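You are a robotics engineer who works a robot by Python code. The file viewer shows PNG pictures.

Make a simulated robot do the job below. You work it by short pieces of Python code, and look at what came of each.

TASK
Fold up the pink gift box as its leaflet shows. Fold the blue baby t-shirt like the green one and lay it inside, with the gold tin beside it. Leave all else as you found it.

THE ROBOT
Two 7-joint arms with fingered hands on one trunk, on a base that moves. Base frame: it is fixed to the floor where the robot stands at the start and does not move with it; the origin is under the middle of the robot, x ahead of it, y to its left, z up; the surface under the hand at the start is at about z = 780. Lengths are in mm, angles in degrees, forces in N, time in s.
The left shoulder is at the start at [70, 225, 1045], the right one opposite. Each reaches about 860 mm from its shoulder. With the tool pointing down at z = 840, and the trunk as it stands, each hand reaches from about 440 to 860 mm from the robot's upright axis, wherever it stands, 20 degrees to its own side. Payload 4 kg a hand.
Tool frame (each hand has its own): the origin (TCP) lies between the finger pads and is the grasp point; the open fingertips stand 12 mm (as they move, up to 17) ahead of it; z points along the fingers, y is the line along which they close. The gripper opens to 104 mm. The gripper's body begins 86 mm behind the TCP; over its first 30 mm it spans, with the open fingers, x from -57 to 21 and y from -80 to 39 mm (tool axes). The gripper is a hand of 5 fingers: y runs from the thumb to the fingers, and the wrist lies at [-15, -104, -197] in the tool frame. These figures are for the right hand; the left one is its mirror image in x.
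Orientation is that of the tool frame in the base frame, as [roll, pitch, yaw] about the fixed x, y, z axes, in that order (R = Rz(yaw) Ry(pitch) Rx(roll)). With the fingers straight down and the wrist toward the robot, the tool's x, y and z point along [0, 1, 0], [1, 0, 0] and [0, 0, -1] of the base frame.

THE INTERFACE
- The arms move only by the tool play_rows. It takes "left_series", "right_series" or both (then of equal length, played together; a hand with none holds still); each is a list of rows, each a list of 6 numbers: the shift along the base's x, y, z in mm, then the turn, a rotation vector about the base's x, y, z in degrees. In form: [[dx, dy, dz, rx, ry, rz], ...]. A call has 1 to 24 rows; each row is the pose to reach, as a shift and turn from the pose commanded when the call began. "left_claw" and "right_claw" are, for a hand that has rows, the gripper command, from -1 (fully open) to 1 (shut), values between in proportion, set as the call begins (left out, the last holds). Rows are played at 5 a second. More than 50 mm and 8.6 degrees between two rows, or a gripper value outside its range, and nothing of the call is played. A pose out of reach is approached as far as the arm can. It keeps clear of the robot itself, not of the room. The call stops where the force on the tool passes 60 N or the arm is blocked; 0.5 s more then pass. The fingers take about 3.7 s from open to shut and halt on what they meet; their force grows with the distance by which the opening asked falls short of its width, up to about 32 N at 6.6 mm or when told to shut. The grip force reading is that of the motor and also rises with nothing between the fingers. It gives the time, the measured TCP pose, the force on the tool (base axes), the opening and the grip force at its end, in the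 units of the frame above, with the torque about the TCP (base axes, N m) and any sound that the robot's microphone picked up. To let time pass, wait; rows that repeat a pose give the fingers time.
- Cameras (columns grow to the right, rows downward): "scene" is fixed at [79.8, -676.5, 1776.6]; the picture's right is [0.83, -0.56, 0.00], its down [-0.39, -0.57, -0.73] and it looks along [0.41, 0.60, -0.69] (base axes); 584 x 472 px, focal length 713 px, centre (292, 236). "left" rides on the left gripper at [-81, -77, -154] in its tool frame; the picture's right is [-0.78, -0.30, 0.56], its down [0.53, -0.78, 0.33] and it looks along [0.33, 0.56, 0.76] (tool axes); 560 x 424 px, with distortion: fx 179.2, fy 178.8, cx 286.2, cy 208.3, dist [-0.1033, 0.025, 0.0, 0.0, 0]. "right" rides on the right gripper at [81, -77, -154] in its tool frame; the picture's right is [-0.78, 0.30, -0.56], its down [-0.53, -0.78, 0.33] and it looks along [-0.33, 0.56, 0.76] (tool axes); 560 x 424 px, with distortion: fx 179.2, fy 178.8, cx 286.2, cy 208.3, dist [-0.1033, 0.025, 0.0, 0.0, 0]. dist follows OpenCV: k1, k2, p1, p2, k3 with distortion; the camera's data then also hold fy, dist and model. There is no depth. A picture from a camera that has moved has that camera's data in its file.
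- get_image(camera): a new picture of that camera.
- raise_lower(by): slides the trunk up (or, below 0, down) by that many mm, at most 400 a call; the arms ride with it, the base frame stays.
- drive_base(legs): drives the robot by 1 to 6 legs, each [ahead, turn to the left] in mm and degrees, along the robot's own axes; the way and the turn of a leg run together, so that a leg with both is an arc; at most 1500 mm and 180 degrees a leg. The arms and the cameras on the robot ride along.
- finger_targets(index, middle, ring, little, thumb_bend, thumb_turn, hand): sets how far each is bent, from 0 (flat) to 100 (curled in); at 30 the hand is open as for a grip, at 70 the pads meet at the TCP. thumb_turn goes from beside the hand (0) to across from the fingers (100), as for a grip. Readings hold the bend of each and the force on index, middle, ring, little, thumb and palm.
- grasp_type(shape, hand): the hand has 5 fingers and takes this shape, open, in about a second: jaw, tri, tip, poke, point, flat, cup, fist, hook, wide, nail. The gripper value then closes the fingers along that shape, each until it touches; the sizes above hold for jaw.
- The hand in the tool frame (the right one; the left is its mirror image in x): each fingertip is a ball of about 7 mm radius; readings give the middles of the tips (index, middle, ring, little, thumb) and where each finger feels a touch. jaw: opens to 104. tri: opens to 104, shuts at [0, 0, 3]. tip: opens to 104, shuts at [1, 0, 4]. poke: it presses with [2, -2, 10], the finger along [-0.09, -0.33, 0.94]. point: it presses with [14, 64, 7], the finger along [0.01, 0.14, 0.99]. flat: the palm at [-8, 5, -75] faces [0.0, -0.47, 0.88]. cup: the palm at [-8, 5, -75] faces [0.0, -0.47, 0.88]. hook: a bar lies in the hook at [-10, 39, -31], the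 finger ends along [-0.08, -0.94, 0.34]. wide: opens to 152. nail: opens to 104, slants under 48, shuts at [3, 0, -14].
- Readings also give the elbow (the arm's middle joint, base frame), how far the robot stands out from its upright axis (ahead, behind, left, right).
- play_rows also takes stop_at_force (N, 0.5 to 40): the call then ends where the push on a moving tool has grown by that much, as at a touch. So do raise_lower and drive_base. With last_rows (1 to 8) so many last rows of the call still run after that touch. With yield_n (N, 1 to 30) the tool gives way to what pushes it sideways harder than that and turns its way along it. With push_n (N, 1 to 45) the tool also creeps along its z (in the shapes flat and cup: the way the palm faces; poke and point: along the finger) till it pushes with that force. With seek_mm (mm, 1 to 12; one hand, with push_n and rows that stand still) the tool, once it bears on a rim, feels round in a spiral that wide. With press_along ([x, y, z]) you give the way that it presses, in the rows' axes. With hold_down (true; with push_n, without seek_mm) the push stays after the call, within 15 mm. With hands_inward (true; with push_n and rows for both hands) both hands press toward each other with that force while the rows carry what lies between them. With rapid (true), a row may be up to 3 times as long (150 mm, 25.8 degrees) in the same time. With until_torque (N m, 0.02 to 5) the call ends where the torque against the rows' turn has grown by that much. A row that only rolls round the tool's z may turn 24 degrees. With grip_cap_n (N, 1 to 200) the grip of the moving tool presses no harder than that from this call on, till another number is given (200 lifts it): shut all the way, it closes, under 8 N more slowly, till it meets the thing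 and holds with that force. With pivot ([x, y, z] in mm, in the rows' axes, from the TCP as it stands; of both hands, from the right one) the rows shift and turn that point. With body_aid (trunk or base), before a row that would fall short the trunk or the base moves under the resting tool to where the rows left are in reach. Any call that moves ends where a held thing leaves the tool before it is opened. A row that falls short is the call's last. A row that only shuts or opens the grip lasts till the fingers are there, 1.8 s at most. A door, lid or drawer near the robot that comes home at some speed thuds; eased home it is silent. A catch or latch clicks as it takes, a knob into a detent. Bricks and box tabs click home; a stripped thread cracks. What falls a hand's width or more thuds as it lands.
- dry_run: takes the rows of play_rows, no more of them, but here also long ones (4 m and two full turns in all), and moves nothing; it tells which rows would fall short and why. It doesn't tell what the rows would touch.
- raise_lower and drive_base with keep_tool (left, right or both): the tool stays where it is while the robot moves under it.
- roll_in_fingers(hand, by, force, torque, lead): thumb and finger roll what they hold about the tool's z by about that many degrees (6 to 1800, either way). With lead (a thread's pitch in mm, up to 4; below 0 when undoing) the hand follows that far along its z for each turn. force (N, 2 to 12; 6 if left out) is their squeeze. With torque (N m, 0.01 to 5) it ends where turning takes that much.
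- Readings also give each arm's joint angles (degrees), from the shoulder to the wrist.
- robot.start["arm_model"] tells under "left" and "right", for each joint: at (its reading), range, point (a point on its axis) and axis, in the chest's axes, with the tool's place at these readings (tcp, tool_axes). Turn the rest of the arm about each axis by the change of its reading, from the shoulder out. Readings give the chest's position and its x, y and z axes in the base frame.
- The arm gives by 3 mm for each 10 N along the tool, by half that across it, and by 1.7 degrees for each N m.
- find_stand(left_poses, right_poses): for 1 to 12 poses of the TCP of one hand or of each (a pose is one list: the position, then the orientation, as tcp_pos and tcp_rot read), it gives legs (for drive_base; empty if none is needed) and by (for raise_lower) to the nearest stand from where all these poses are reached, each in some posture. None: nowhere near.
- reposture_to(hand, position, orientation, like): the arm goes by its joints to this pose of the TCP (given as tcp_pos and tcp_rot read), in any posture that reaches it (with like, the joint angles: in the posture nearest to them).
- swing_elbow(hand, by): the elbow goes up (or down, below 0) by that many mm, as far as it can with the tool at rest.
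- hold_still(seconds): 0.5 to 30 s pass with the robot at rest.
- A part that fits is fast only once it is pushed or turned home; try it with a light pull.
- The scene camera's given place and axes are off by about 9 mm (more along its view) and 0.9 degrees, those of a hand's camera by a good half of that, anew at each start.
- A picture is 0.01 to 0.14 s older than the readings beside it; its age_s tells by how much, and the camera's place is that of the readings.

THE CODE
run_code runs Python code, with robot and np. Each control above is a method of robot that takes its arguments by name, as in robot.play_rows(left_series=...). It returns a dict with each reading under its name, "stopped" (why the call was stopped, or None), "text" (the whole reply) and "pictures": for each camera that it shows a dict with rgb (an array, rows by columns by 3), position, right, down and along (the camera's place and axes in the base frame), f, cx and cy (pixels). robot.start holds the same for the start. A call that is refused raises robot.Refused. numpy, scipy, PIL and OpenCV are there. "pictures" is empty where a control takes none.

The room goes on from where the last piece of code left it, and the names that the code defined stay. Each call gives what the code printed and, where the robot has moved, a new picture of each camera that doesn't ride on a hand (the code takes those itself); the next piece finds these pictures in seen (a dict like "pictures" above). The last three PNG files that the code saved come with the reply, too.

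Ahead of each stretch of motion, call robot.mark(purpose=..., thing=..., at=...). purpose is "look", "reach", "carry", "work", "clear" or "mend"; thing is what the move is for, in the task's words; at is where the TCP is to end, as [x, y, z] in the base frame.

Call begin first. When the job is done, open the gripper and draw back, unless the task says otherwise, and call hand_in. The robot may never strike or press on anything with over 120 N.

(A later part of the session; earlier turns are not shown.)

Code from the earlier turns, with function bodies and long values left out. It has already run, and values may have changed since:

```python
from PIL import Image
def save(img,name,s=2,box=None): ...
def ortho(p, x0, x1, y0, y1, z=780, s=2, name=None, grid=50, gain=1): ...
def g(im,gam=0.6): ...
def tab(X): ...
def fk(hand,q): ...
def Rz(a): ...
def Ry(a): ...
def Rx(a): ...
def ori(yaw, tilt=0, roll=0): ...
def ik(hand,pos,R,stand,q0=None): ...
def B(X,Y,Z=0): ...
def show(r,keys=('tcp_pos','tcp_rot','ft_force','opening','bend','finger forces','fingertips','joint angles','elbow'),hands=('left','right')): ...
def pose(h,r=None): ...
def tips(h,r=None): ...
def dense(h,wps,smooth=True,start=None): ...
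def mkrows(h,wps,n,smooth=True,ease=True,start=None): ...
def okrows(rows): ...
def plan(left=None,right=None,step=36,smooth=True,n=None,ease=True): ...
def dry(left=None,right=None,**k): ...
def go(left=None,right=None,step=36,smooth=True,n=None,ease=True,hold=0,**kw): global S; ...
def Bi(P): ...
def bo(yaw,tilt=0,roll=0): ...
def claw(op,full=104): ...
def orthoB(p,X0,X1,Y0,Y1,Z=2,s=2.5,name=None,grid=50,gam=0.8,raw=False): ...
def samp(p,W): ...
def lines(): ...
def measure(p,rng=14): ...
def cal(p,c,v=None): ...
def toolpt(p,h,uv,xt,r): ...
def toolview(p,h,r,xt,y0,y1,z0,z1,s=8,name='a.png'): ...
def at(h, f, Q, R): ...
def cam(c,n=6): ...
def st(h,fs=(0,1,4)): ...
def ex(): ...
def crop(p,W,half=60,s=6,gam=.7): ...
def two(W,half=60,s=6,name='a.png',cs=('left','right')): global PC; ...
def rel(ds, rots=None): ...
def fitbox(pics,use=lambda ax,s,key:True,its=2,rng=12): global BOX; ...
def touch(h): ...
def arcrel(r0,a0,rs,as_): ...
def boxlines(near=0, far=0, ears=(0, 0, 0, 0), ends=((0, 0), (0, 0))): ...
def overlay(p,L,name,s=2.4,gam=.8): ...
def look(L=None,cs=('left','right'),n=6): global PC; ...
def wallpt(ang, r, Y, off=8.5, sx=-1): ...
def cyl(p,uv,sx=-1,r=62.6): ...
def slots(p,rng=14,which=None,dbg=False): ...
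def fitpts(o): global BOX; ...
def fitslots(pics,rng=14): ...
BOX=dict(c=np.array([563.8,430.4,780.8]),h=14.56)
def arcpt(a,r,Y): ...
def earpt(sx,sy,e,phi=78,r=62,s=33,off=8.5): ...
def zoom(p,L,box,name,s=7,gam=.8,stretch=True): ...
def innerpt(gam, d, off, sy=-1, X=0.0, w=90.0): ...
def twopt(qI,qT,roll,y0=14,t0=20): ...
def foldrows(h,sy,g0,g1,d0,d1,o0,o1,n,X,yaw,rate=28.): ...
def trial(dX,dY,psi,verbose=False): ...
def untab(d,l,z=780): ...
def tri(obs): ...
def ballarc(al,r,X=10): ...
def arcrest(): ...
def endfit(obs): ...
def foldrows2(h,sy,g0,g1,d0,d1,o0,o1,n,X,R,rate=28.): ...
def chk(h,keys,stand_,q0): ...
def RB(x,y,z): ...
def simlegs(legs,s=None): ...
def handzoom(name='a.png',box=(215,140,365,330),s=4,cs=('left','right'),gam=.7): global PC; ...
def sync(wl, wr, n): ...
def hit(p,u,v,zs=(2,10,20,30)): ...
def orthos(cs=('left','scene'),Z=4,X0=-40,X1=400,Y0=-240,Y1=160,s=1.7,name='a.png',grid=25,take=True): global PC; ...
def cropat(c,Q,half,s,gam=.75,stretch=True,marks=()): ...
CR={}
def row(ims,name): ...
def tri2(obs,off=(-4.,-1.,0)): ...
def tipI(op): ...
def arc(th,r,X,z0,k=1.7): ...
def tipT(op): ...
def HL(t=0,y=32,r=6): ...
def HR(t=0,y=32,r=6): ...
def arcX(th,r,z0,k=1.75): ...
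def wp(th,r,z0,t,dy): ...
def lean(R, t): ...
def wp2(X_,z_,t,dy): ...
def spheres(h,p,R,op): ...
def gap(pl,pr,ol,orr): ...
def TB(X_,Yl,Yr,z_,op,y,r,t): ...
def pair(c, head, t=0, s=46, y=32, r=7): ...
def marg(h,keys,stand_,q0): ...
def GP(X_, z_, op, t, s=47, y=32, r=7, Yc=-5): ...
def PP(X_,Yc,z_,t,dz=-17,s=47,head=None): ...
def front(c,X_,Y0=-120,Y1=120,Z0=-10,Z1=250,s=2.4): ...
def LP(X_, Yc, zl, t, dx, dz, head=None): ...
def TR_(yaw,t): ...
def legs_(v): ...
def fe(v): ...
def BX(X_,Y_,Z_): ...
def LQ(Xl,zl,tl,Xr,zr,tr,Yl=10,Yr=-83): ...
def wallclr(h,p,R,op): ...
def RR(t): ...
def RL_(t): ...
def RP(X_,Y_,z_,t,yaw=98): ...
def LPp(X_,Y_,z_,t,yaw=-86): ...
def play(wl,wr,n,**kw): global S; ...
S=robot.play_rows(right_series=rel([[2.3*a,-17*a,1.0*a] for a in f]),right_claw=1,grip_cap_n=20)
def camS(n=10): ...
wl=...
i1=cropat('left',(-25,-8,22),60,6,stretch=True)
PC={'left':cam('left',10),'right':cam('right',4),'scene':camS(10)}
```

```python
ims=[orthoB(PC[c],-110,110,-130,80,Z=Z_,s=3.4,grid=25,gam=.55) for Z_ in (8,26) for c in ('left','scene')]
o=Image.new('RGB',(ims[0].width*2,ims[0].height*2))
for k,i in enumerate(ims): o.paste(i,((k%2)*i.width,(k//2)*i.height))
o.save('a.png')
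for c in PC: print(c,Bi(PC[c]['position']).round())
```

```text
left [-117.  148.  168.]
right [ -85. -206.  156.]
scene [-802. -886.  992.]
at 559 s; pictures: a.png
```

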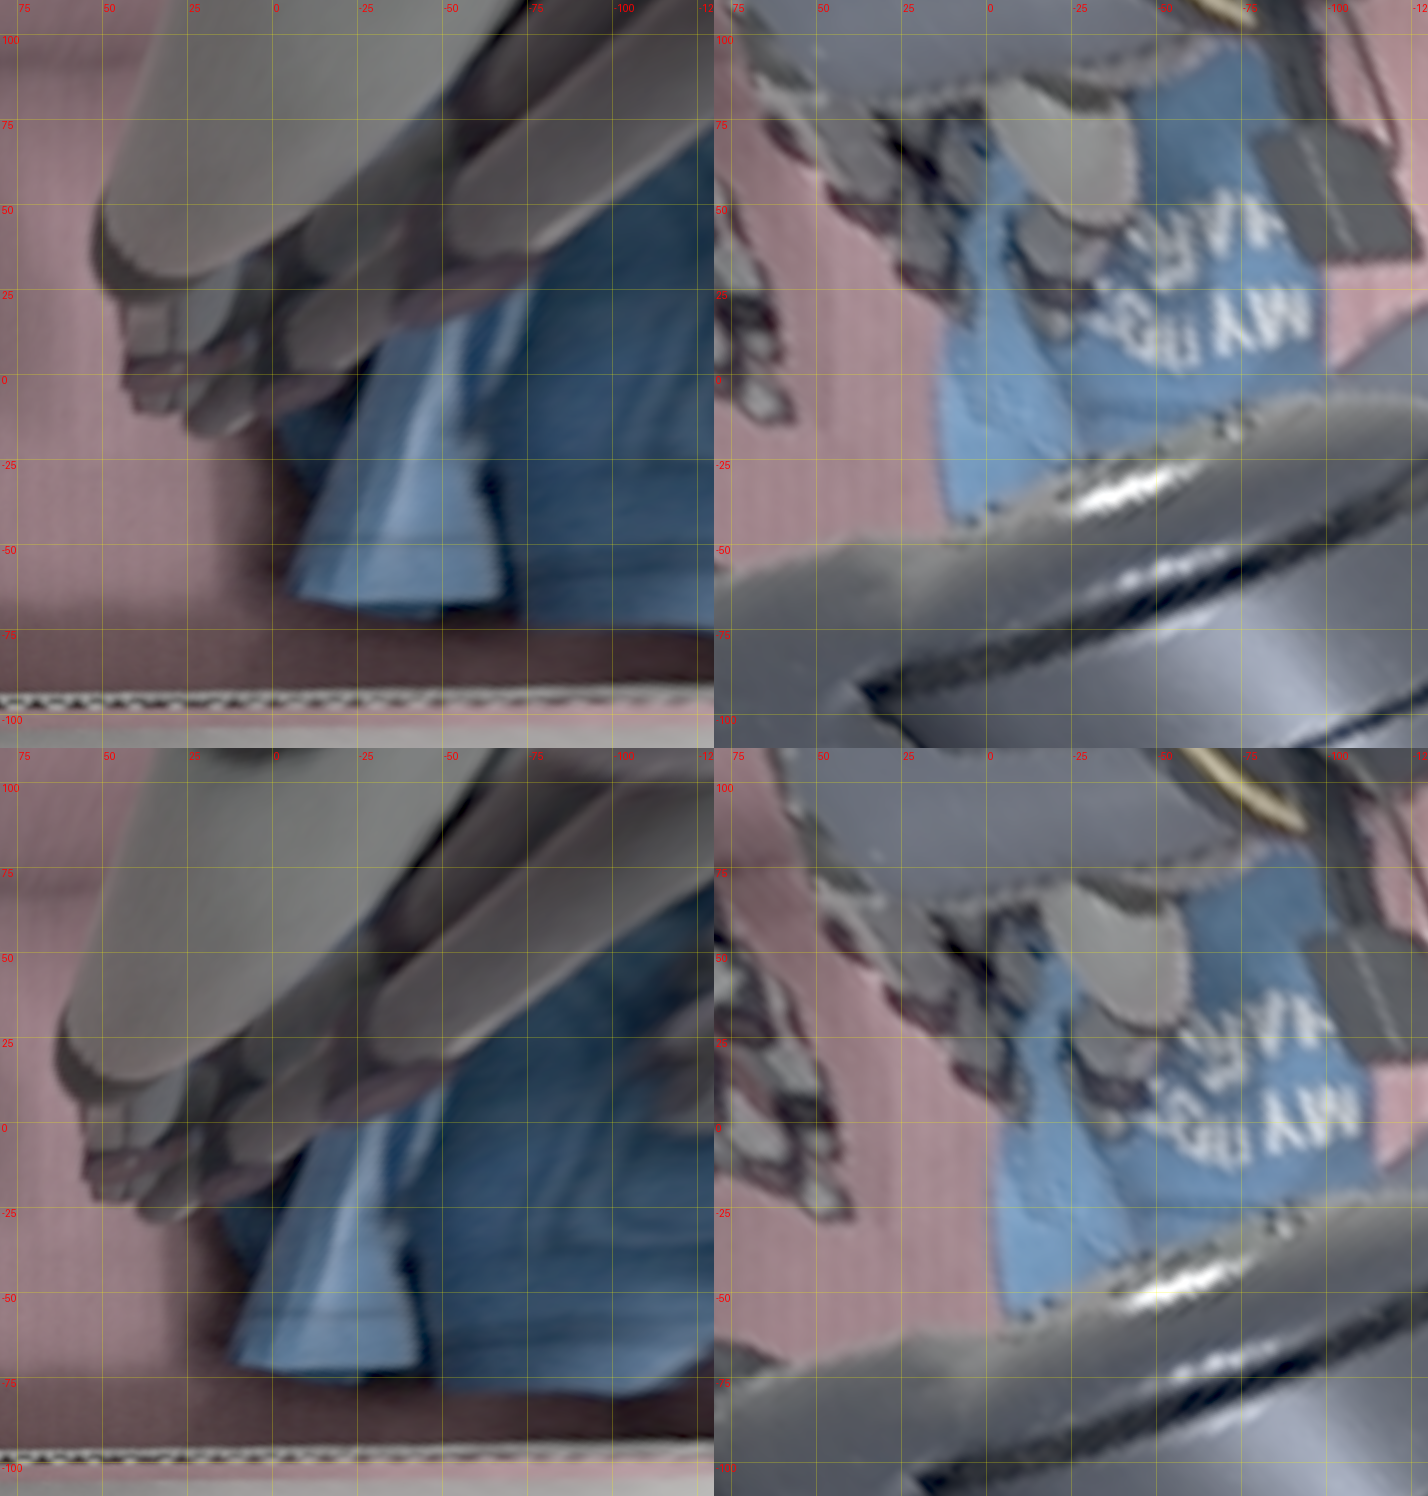

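```python
wl=[LPp(-44,14,48,22,-84),LPp(-54,-8,42,26,-84),LPp(-55,-10,30,26,-84),LPp(-55,-9,21,26,-84),LPp(-55,0,20,25,-84),LPp(-55,9,20,24,-84)]
print([gap(l_,pose('right'),0,0)[0] for l_ in wl],[min(wallclr('left',*l_,0)) for l_ in wl])
robot.mark(purpose='mend',thing='blue baby t-shirt',at=wl[-1][0].round().tolist())
play(wl,None,13); st('left',(0,1,4))
play([LPp(-54,12,38,22,-84),LPp(-48,42,66,12,-82),LPp(-40,88,92,0,-80)],None,6,left_claw=claw(24))
PC={'left':cam('left',10),'right':cam('right',4),'scene':camS(10)}
row([cropat('left',(-10,-5,20),64,7,stretch=False,gam=.6),cropat('scene',(-5,0,30),50,9,stretch=False,gam=.6)],'a.png')
row([orthoB(PC[c],-110,110,-130,80,Z=15,s=3.4,grid=25,gam=.55) for c in ('left','scene')],'b.png')
```

```text
[28, 17, 18, 20, 26, 32] [36, 22, 17, 16, 16, 16]
  t 562.6 stopped: None | 
left tcpB [-54.3   9.3  20.3] tipsB [[-59.5, 3.5, 17.6], [-40.9, 8.3, 17.4], [-52.1, 8.3, 18.5]] F_B [-1.9 -0.6 -0.3] ff [0.0, 0.0, 0.0, 0.1, 0.0, 0.0] open 0.0
  t 564.4 stopped: None | 
left crop origin 220 137 scale 7
scene crop origin 139 138 scale 9
at 564 s; pictures: scene, a.png, b.png
```

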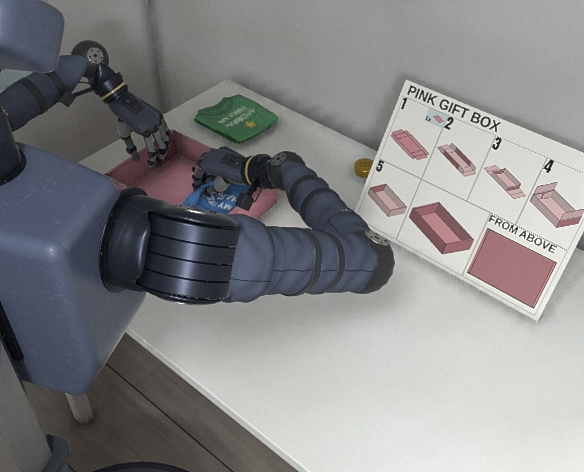

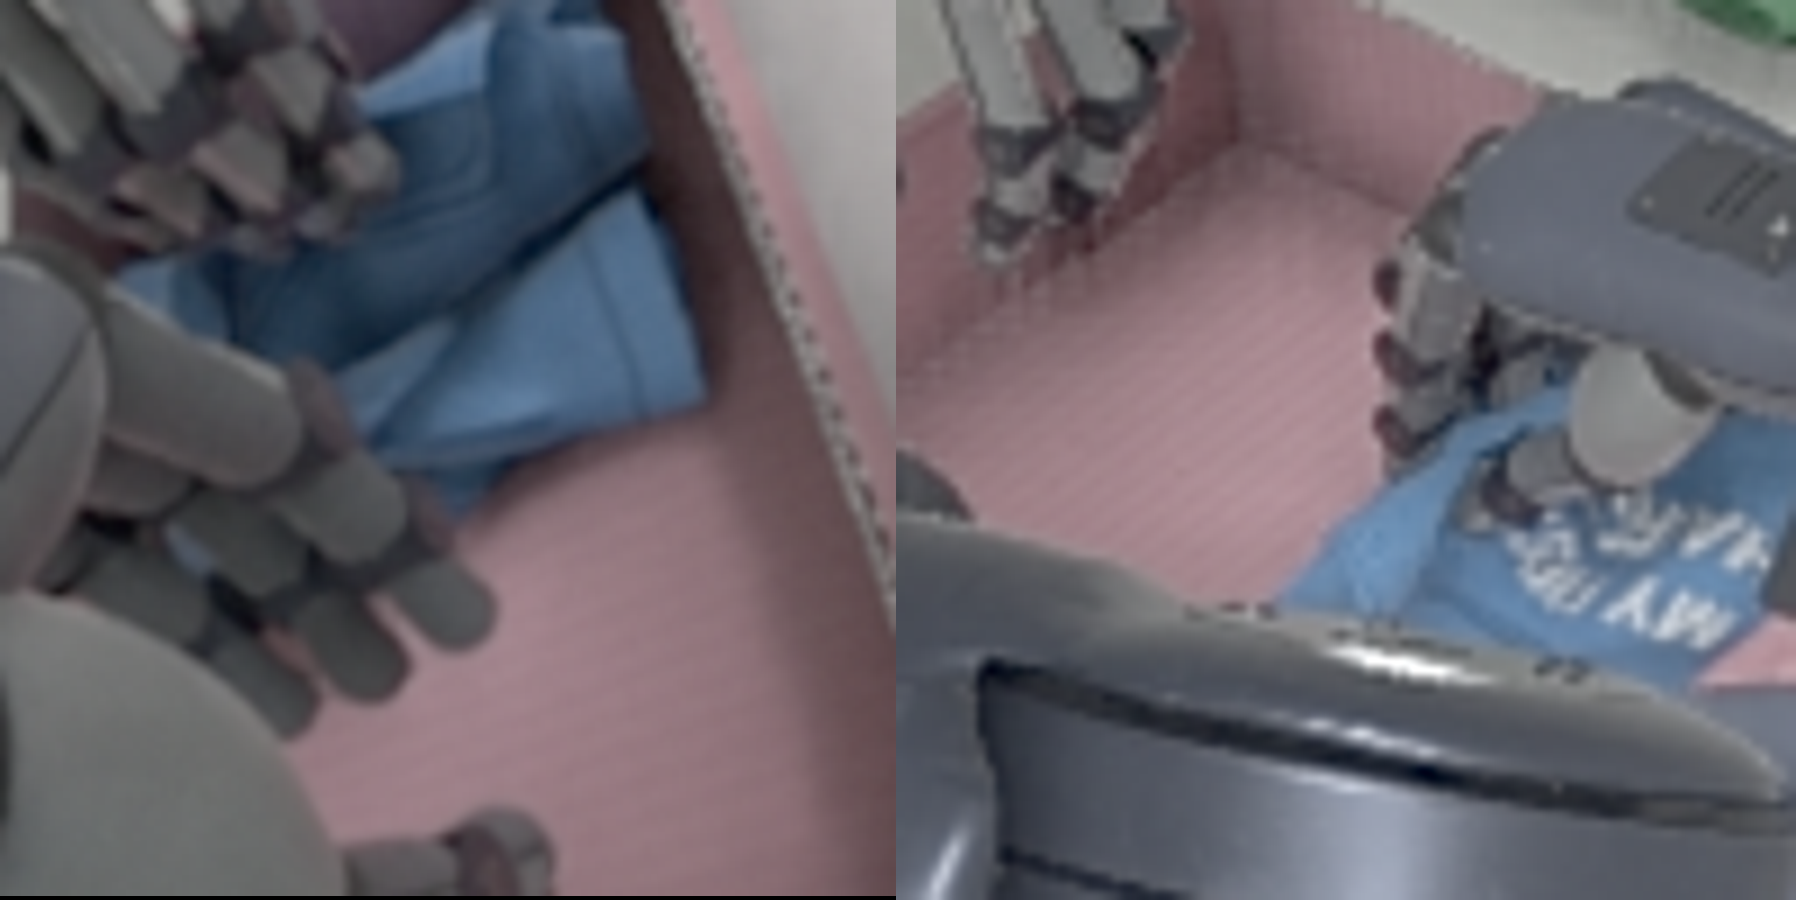

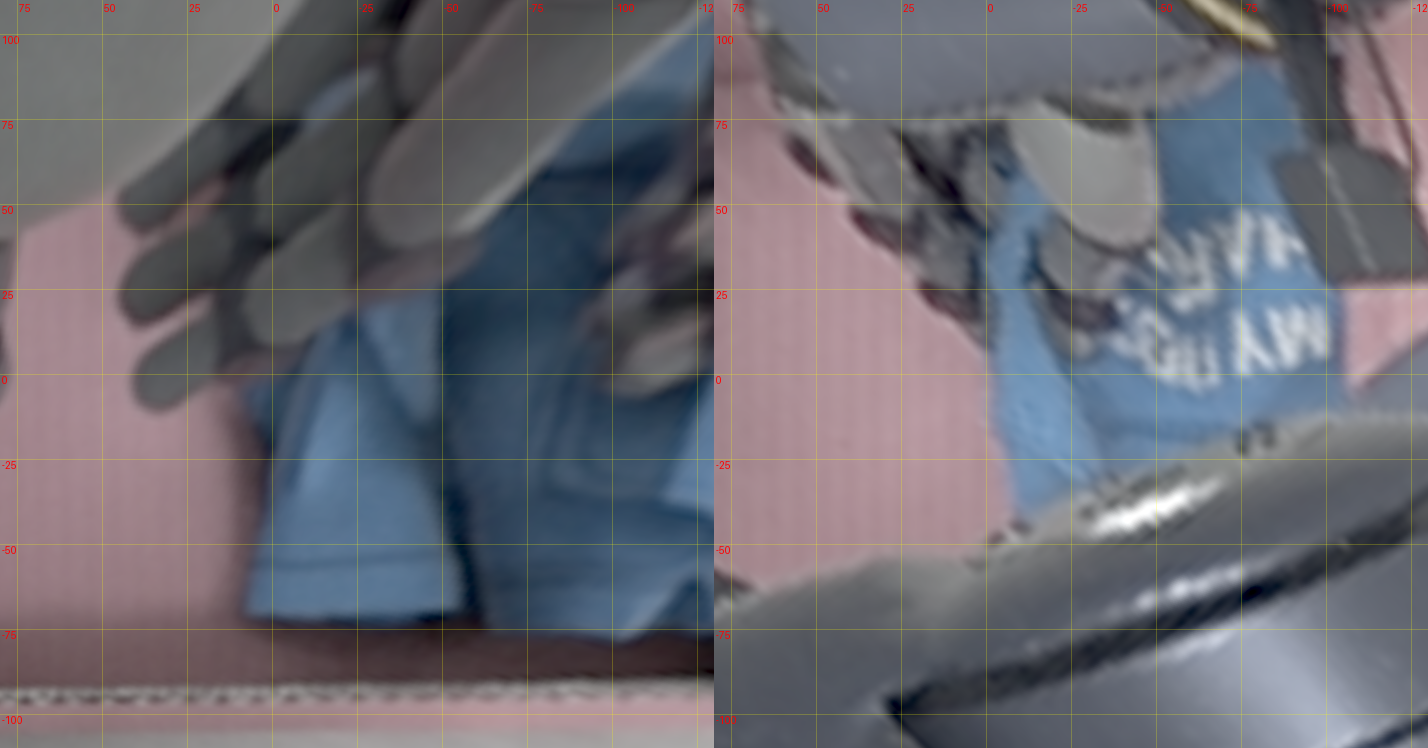

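```python
robot.mark(purpose='work',thing='blue baby t-shirt',at=B(-28,-4,32).round().tolist())
wl=[LPp(-40,118,104,2,-78),LPp(-38,140,114,4,-74),LPp(-36,152,120,4,-72),LPp(-36,156,122,4,-72)]
wr=[RP(-26,-40,67,18),RP(-27,-22,56,2),RP(-28,-10,43,-12),RP(-28,-3,33,-20)]
print([gap(a,b,24,0)[0] for a,b in zip(wl,wr)])
play(wl,wr,10)
S=robot.play_rows(right_series=rel([[0,0,0],[0,0,1],[0,0,2],[0,1,3],[0,2,4],[0,4,5]]),right_claw=claw(26)); ex(); st('right',(0,1,4))
PC={'left':cam('left',6),'right':cam('right',6),'scene':camS(6)}
row([cropat('left',(-10,-5,20),60,5,stretch=False,gam=.6),cropat('right',(-15,-20,25),100,3,stretch=False,gam=.6),cropat('scene',(0,-20,30),50,6,stretch=False,gam=.6)],'a.png')
```

```text
[80, 81, 71, 53]
  t 566.9 stopped: None | 
  t 569.2 stopped: None | 
right tcpB [-28.4   1.   37.9] tipsB [[-36.7, 16.7, 28.1], [-20.1, 20.7, 28.0], [-25.6, -19.9, 42.8]] F_B [ 1.7 -1.5  0.3] ff [0.0, 0.0, 0.0, 0.0, 0.1, 0.0] open 28.2
left crop origin 243 116 scale 5
right crop origin 180 166 scale 3
scene crop origin 147 141 scale 6
at 569 s; pictures: scene, a.png
```

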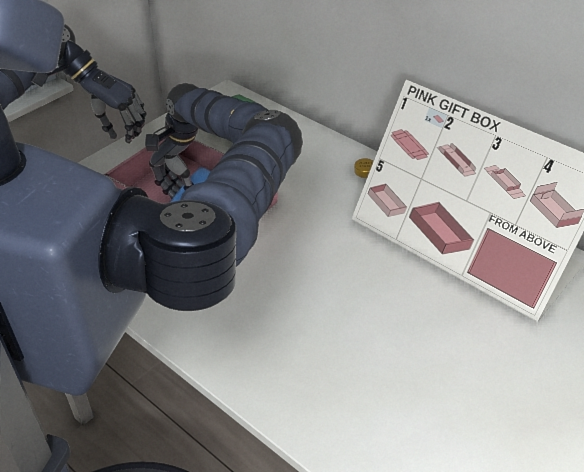

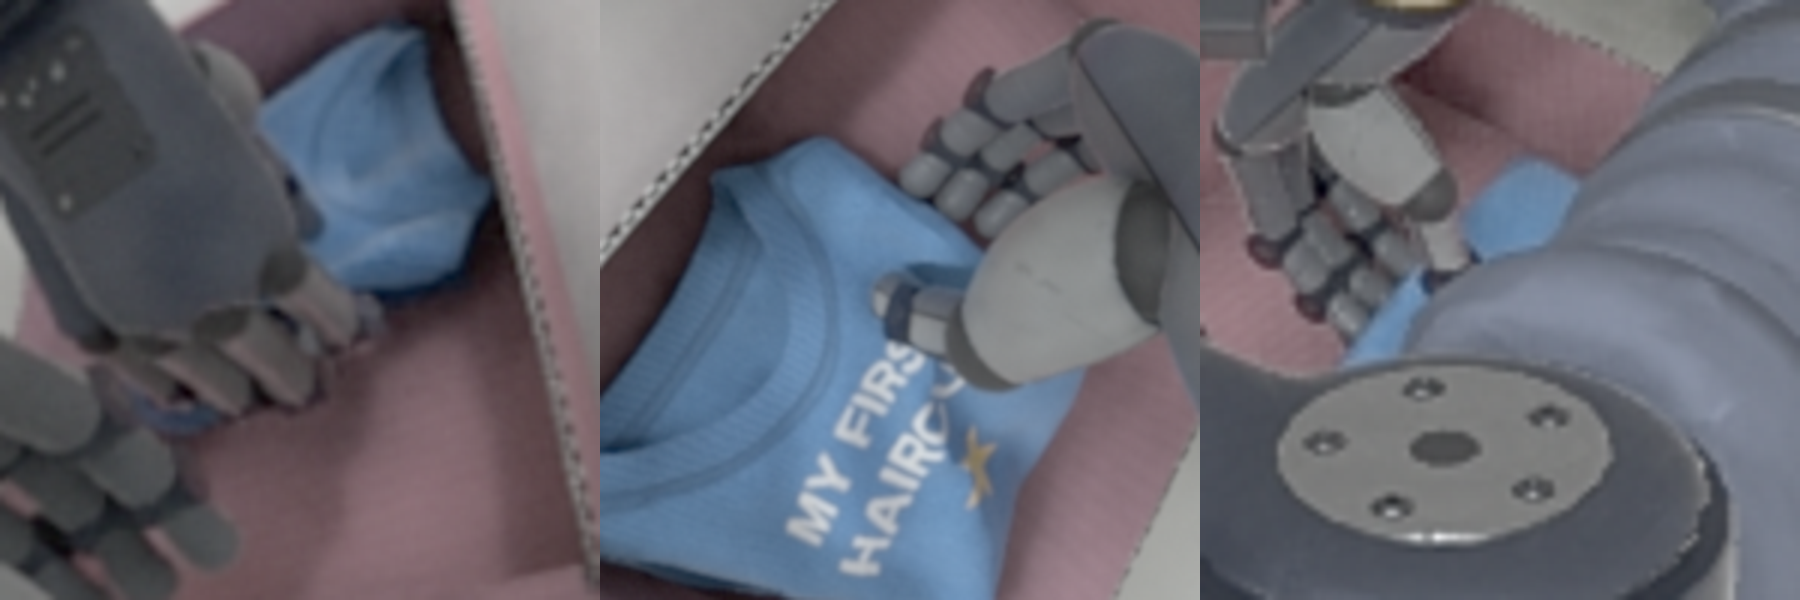

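```python
import inspect
PC={'scene':camS(10),'left':cam('left'),'right':cam('right')}
a=orthoB(PC['scene'],-130,130,-170,170,Z=22,s=2.6)
b=orthoB(PC['left'],-130,130,-170,170,Z=22,s=2.6)
row([a,b],'a.png')
ims=[Image.fromarray(g(np.asarray(PC[c]['rgb'],np.float32),0.8).astype(np.uint8)).resize((952,721),Image.BICUBIC) for c in ('left','right')]
row(ims,'b.png')
Image.fromarray(g(np.asarray(PC['scene']['rgb'],np.float32),0.8).astype(np.uint8)).resize((1168,944),Image.BICUBIC).save('c.png')
st('right');st('left')
```

```text
right tcpB [-28.4   1.   37.9] tipsB [[-36.7, 16.7, 28.1], [-20.1, 20.7, 28.0], [-25.6, -19.9, 42.8]] F_B [ 1.7 -1.5  0.3] ff [0.0, 0.0, 0.0, 0.0, 0.1, 0.0] open 28.2
left tcpB [-35.9 155.4 121.7] tipsB [[-36.1, 135.2, 118.6], [-19.6, 139.9, 118.7], [-41.2, 173.9, 116.9]] F_B [-0.8  0.  -1.5] ff [0.1, 0.0, 0.1, 0.0, 0.0, 0.0] open 22.0
at 569 s; pictures: a.png, b.png, c.png
```

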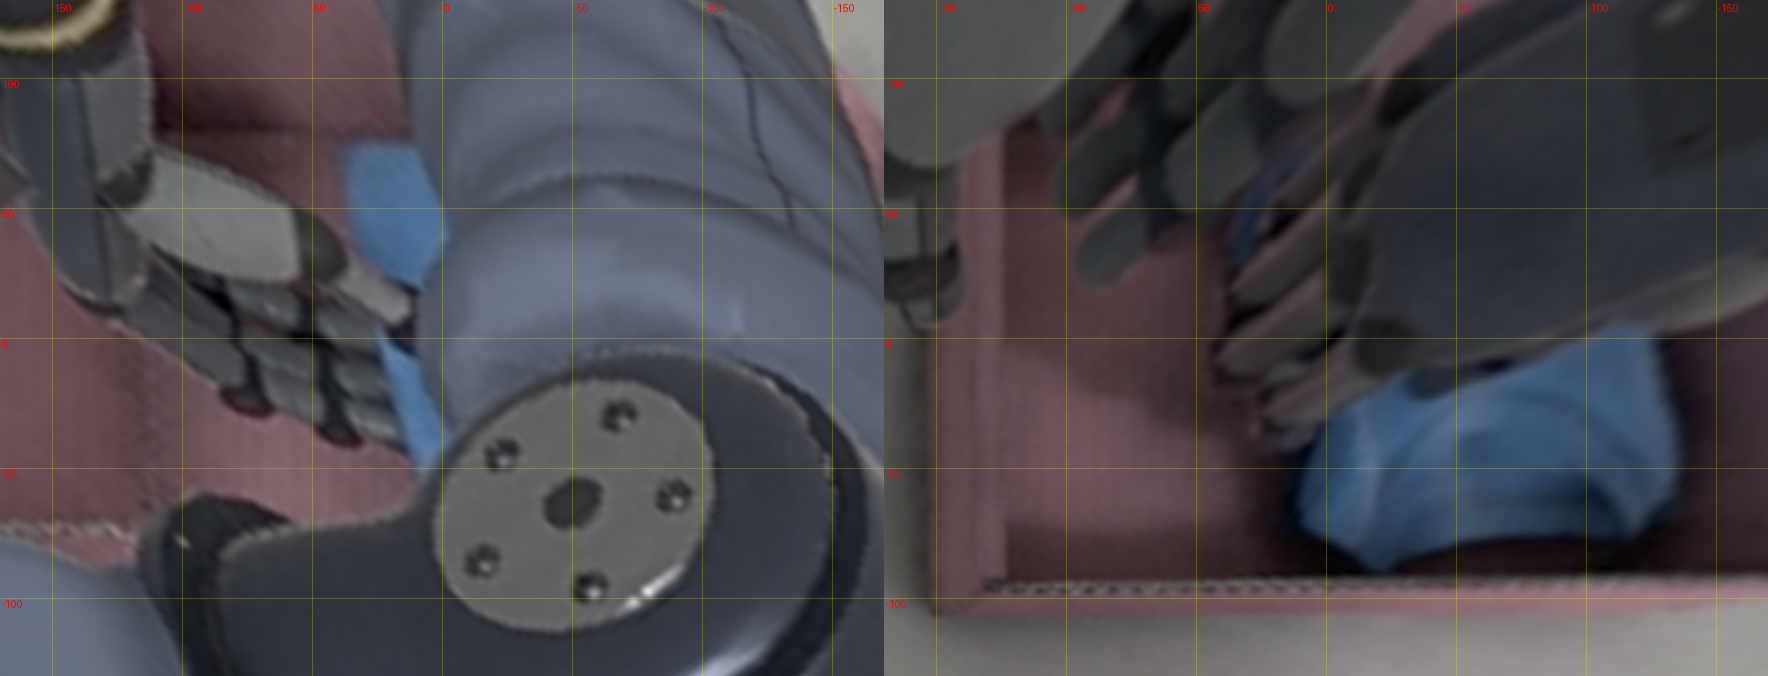

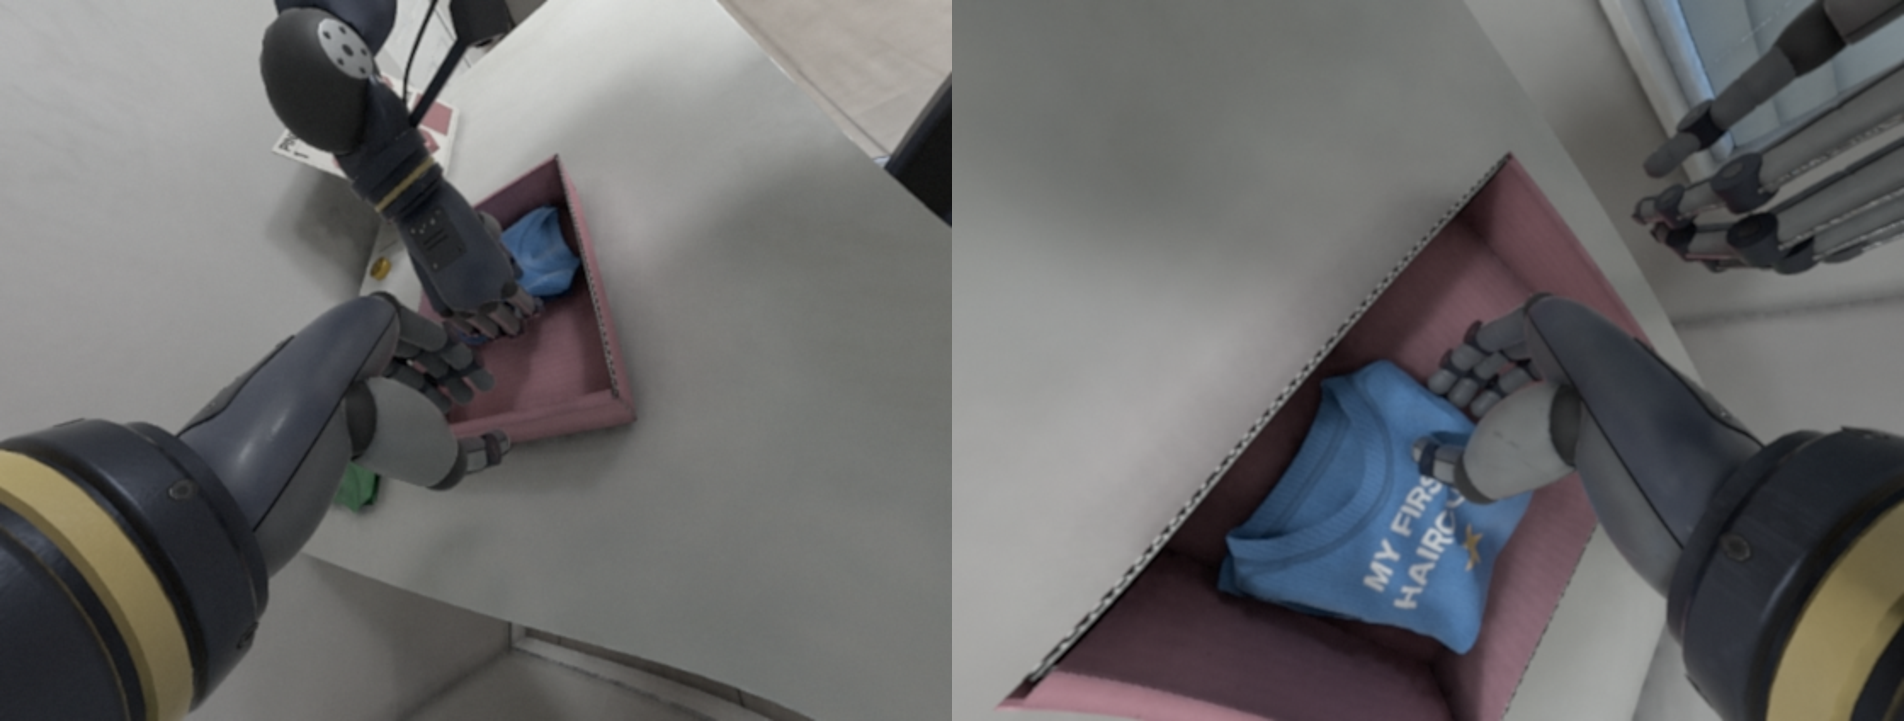

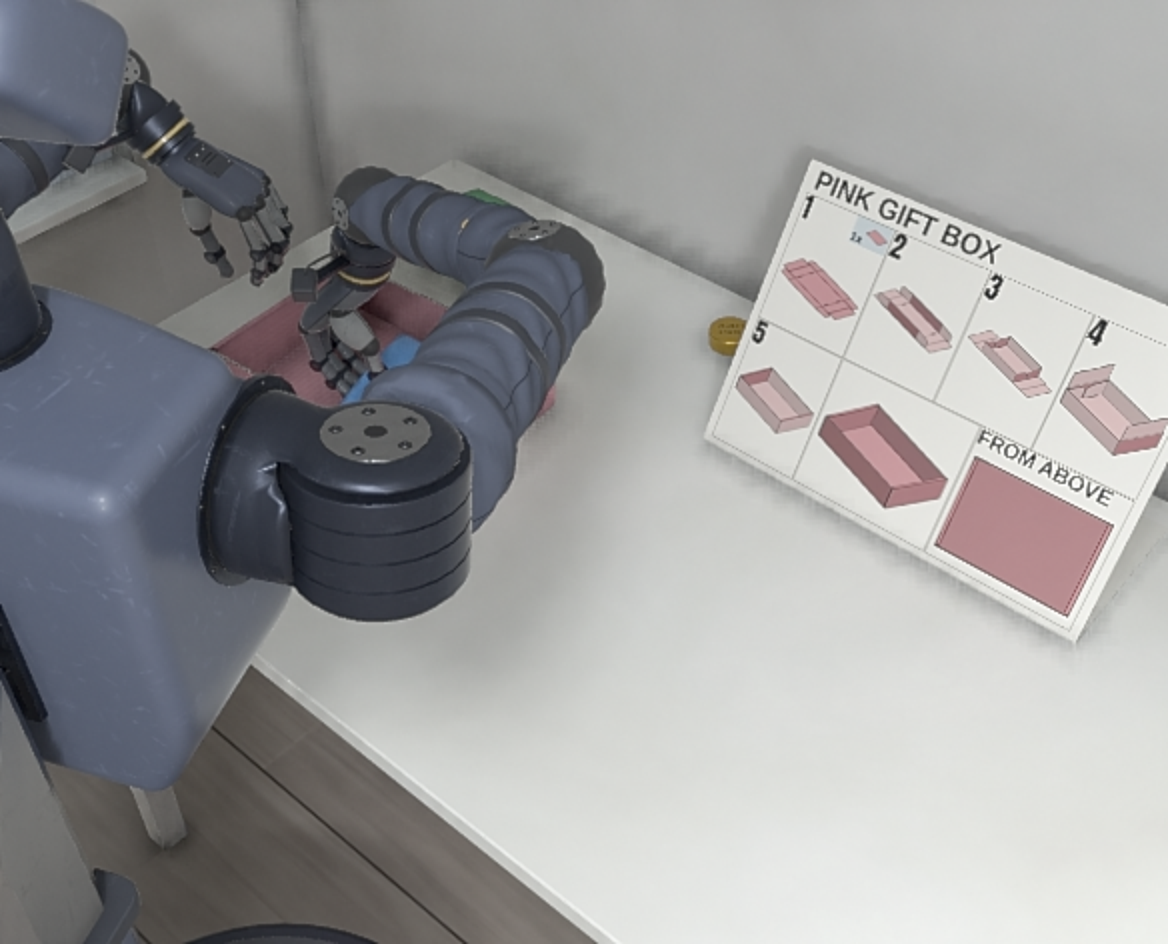

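```python
wr=[RP(-28,16,37,-20),RP(-28,34,38,-20),RP(-28,44,52,-20),RP(-28,40,85,-18),RP(-28,25,118,-15)]
Rl=pose('left')[1]
wl=[(B(-36,162,126),Rl),(B(-36,175,135),Rl),(B(-36,190,148),Rl),(B(-36,200,160),Rl),(B(-36,205,170),Rl)]
for a_,b_ in zip(wl,wr): print(gap(a_,b_,24,28), wallclr('right',*b_,28))
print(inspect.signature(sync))
rows=sync(wl,wr,10); print(robot.dry_run(**rows)['text'][:300])
```

```text
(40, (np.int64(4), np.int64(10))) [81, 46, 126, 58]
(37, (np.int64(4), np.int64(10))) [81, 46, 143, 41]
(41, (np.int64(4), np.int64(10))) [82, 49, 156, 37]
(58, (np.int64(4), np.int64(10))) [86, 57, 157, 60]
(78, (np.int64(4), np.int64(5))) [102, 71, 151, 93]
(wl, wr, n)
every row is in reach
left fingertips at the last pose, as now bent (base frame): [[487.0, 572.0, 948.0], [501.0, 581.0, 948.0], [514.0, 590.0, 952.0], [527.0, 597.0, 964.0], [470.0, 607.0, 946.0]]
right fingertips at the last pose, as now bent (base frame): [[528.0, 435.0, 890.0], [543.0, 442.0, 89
at 569 s; pictures: scene
```

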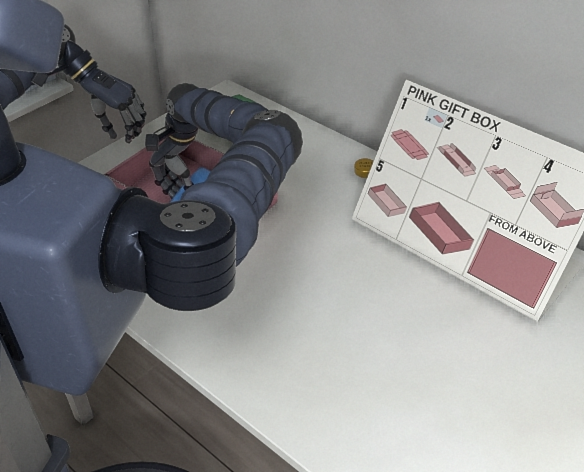

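```python
robot.mark(purpose='clear',thing='blue baby t-shirt',at=list(map(float,wr[-1][0])))
play(wl,wr,12)
PC={'scene':camS(10),'left':cam('left'),'right':cam('right')}
a=orthoB(PC['right'],-130,130,-170,170,Z=22,s=2.6)
b=orthoB(PC['left'],-130,130,-170,170,Z=22,s=2.6)
row([a,b],'a.png')
ims=[Image.fromarray(g(np.asarray(PC[c]['rgb'],np.float32),0.8).astype(np.uint8)).resize((952,721),Image.BICUBIC) for c in ('left','right')]
row(ims,'b.png')
st('right');st('left')
```

```text
t 572.1 stopped: None | 
right tcpB [-28.3  24.8 118.4] tipsB [[-36.7, 41.2, 109.9], [-20.1, 45.2, 109.9], [-25.5, 3.6, 121.6]] F_B [ 1.5 -1.5 -1.3] ff [0.1, 0.0, 0.1, 0.0, 0.1, 0.0] open 28.2
left tcpB [-36.2 205.1 170. ] tipsB [[-36.4, 184.9, 166.9], [-19.9, 189.6, 167.0], [-41.5, 223.6, 165.2]] F_B [-1.   0.4 -1.3] ff [0.1, 0.0, 0.1, 0.0, 0.1, 0.0] open 22.0
at 572 s; pictures: scene, a.png, b.png
```

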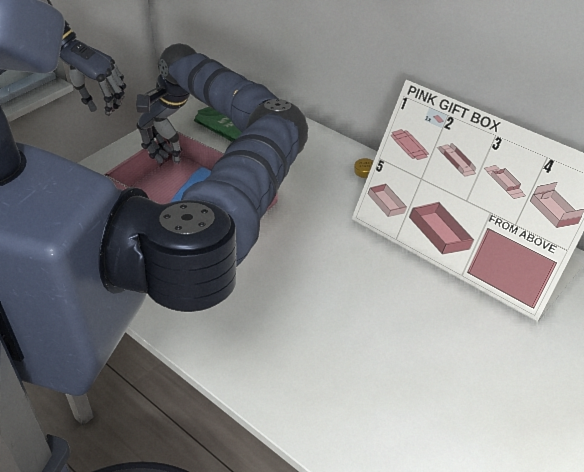

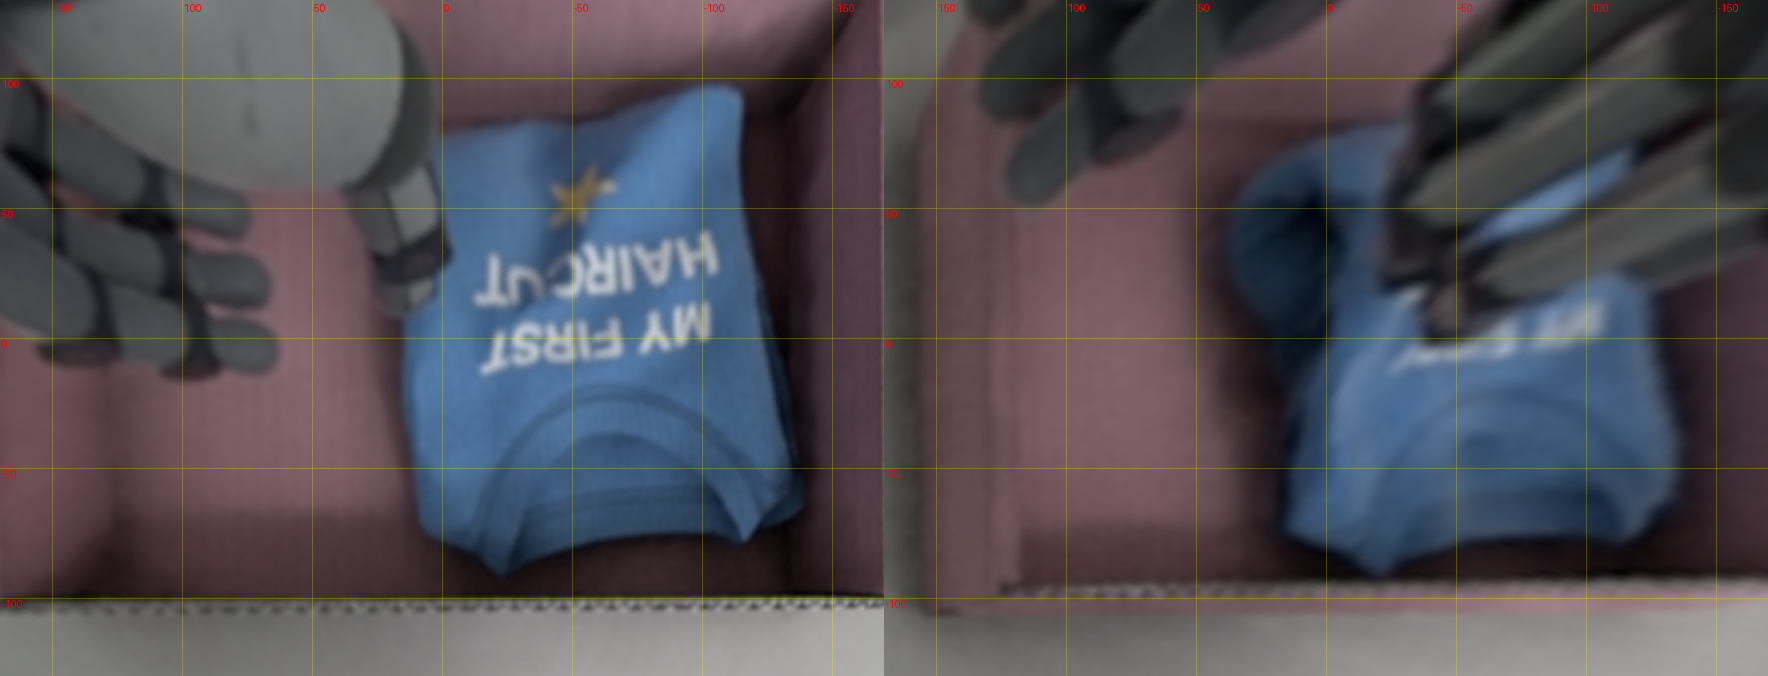

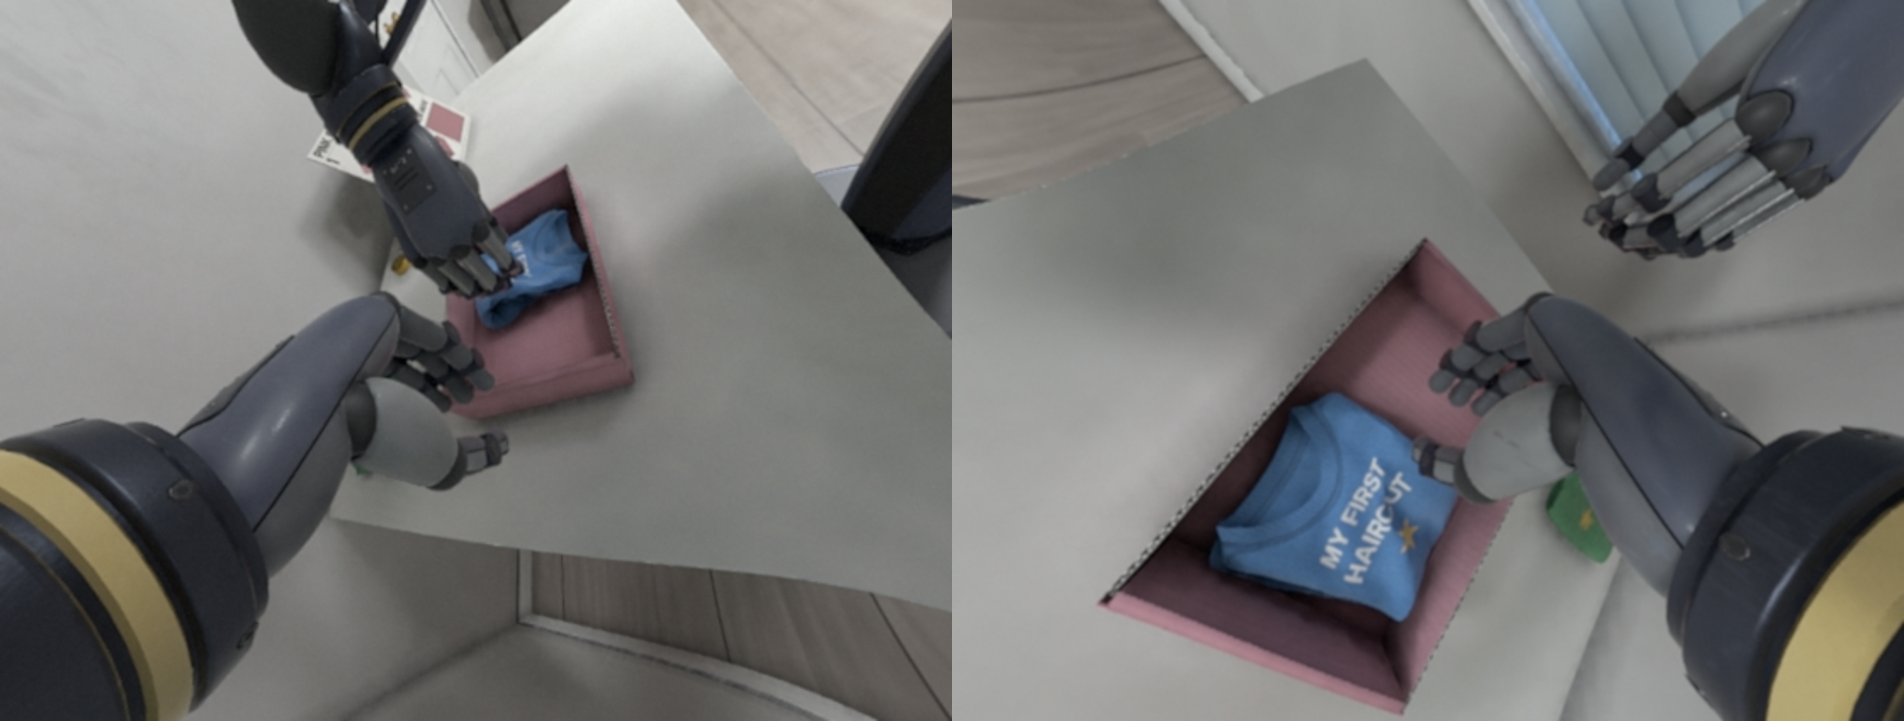

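```python
PC={'scene':camS(16),'left':cam('left',16),'right':cam('right',16)}
a=cropat('left',(10,-20,20),48,9,gam=.7)
b=cropat('right',(0,-50,20),85,6,gam=.8)
row([a,b],'a.png')
c=cropat('scene',(30,0,30),45,10,gam=.9,stretch=False); c.save('b.png')
for k in PC: print(k,Bi(np.array(PC[k]['position'])).round())
```

```text
left crop origin 256 120 scale 9
right crop origin 155 209 scale 6
scene crop origin 155 135 scale 10
scene [-802. -886.  992.]
left [-140.  262.  314.]
right [-104.  -18.  279.]
at 572 s; pictures: a.png, b.png
```

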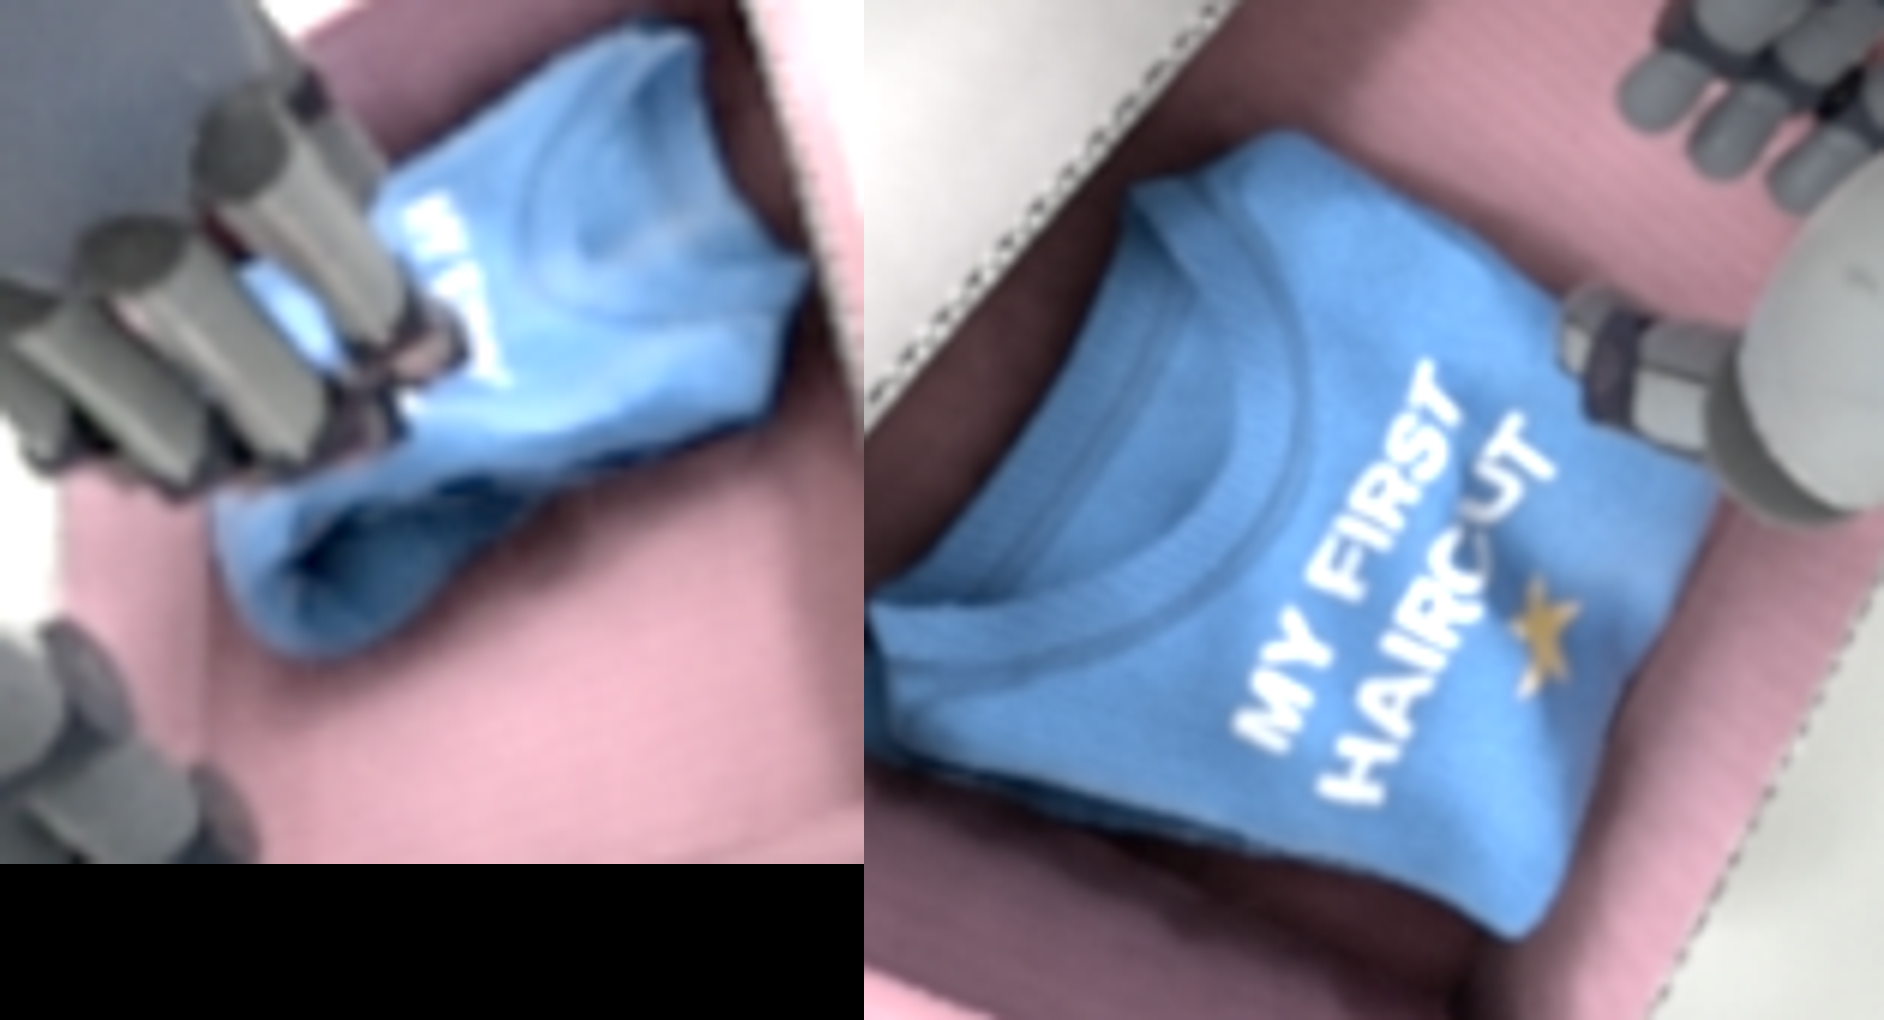

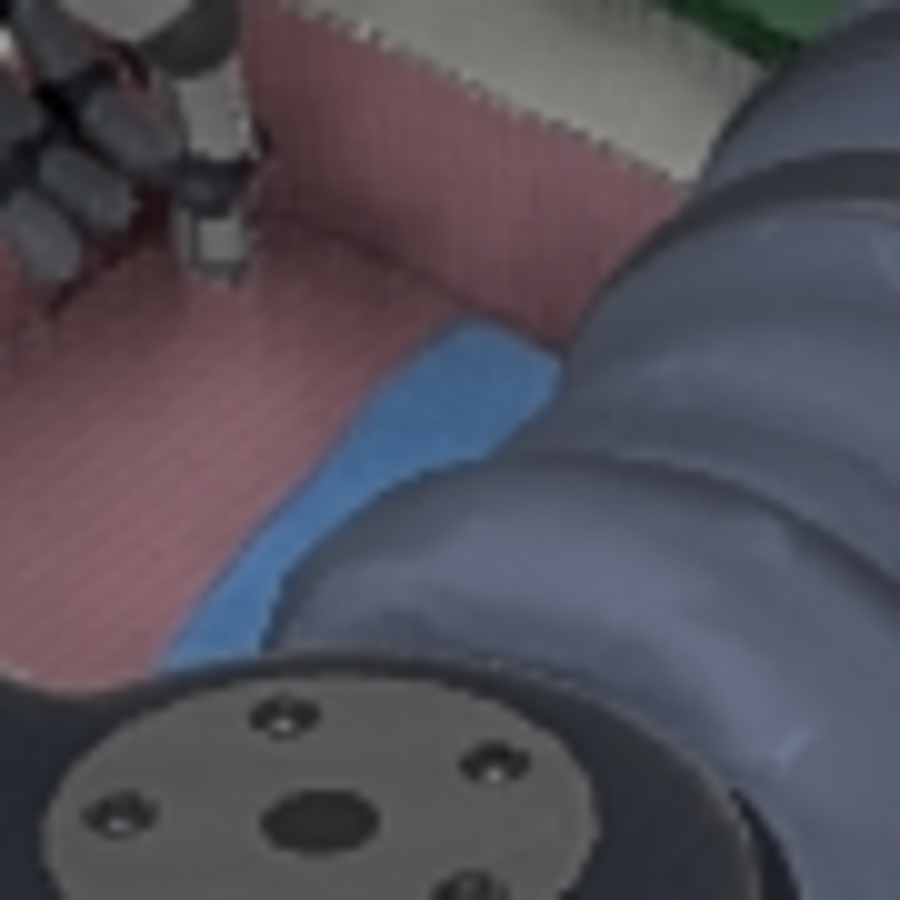

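```python
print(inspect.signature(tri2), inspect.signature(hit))
def uvc(c,x,y): x0,y0,s=CR[c]; return (x0+x/s,y0+y/s)
def rayB(c,x,y):
    p=PC[c]; u,v=uvc(c,x,y); return [Bi(hit(p,u,v,BOX['c'][2]+z)).round().tolist() for z in (5,20,30,40,50)]
try:
    print('scene top corner',rayB('scene',475,322)); print('scene mid',rayB('scene',375,390)); print('scene e',rayB('scene',170,660))
    for pt in ((470,475),(380,500),(330,525),(285,565),(290,620),(330,655),(420,620),(530,520),(770,410),(215,520)):
        print('left',pt,rayB('left',*pt))
    for pt in ((1515-864,935),(1720-864,490),(1285-864,132),(1545-864,635)):
        print('right',pt,rayB('right',*pt))
except Exception as e:
    print(e)
```

```text
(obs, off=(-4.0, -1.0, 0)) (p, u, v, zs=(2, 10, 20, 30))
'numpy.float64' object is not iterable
at 572 s; pictures: none, as the robot has not moved
```

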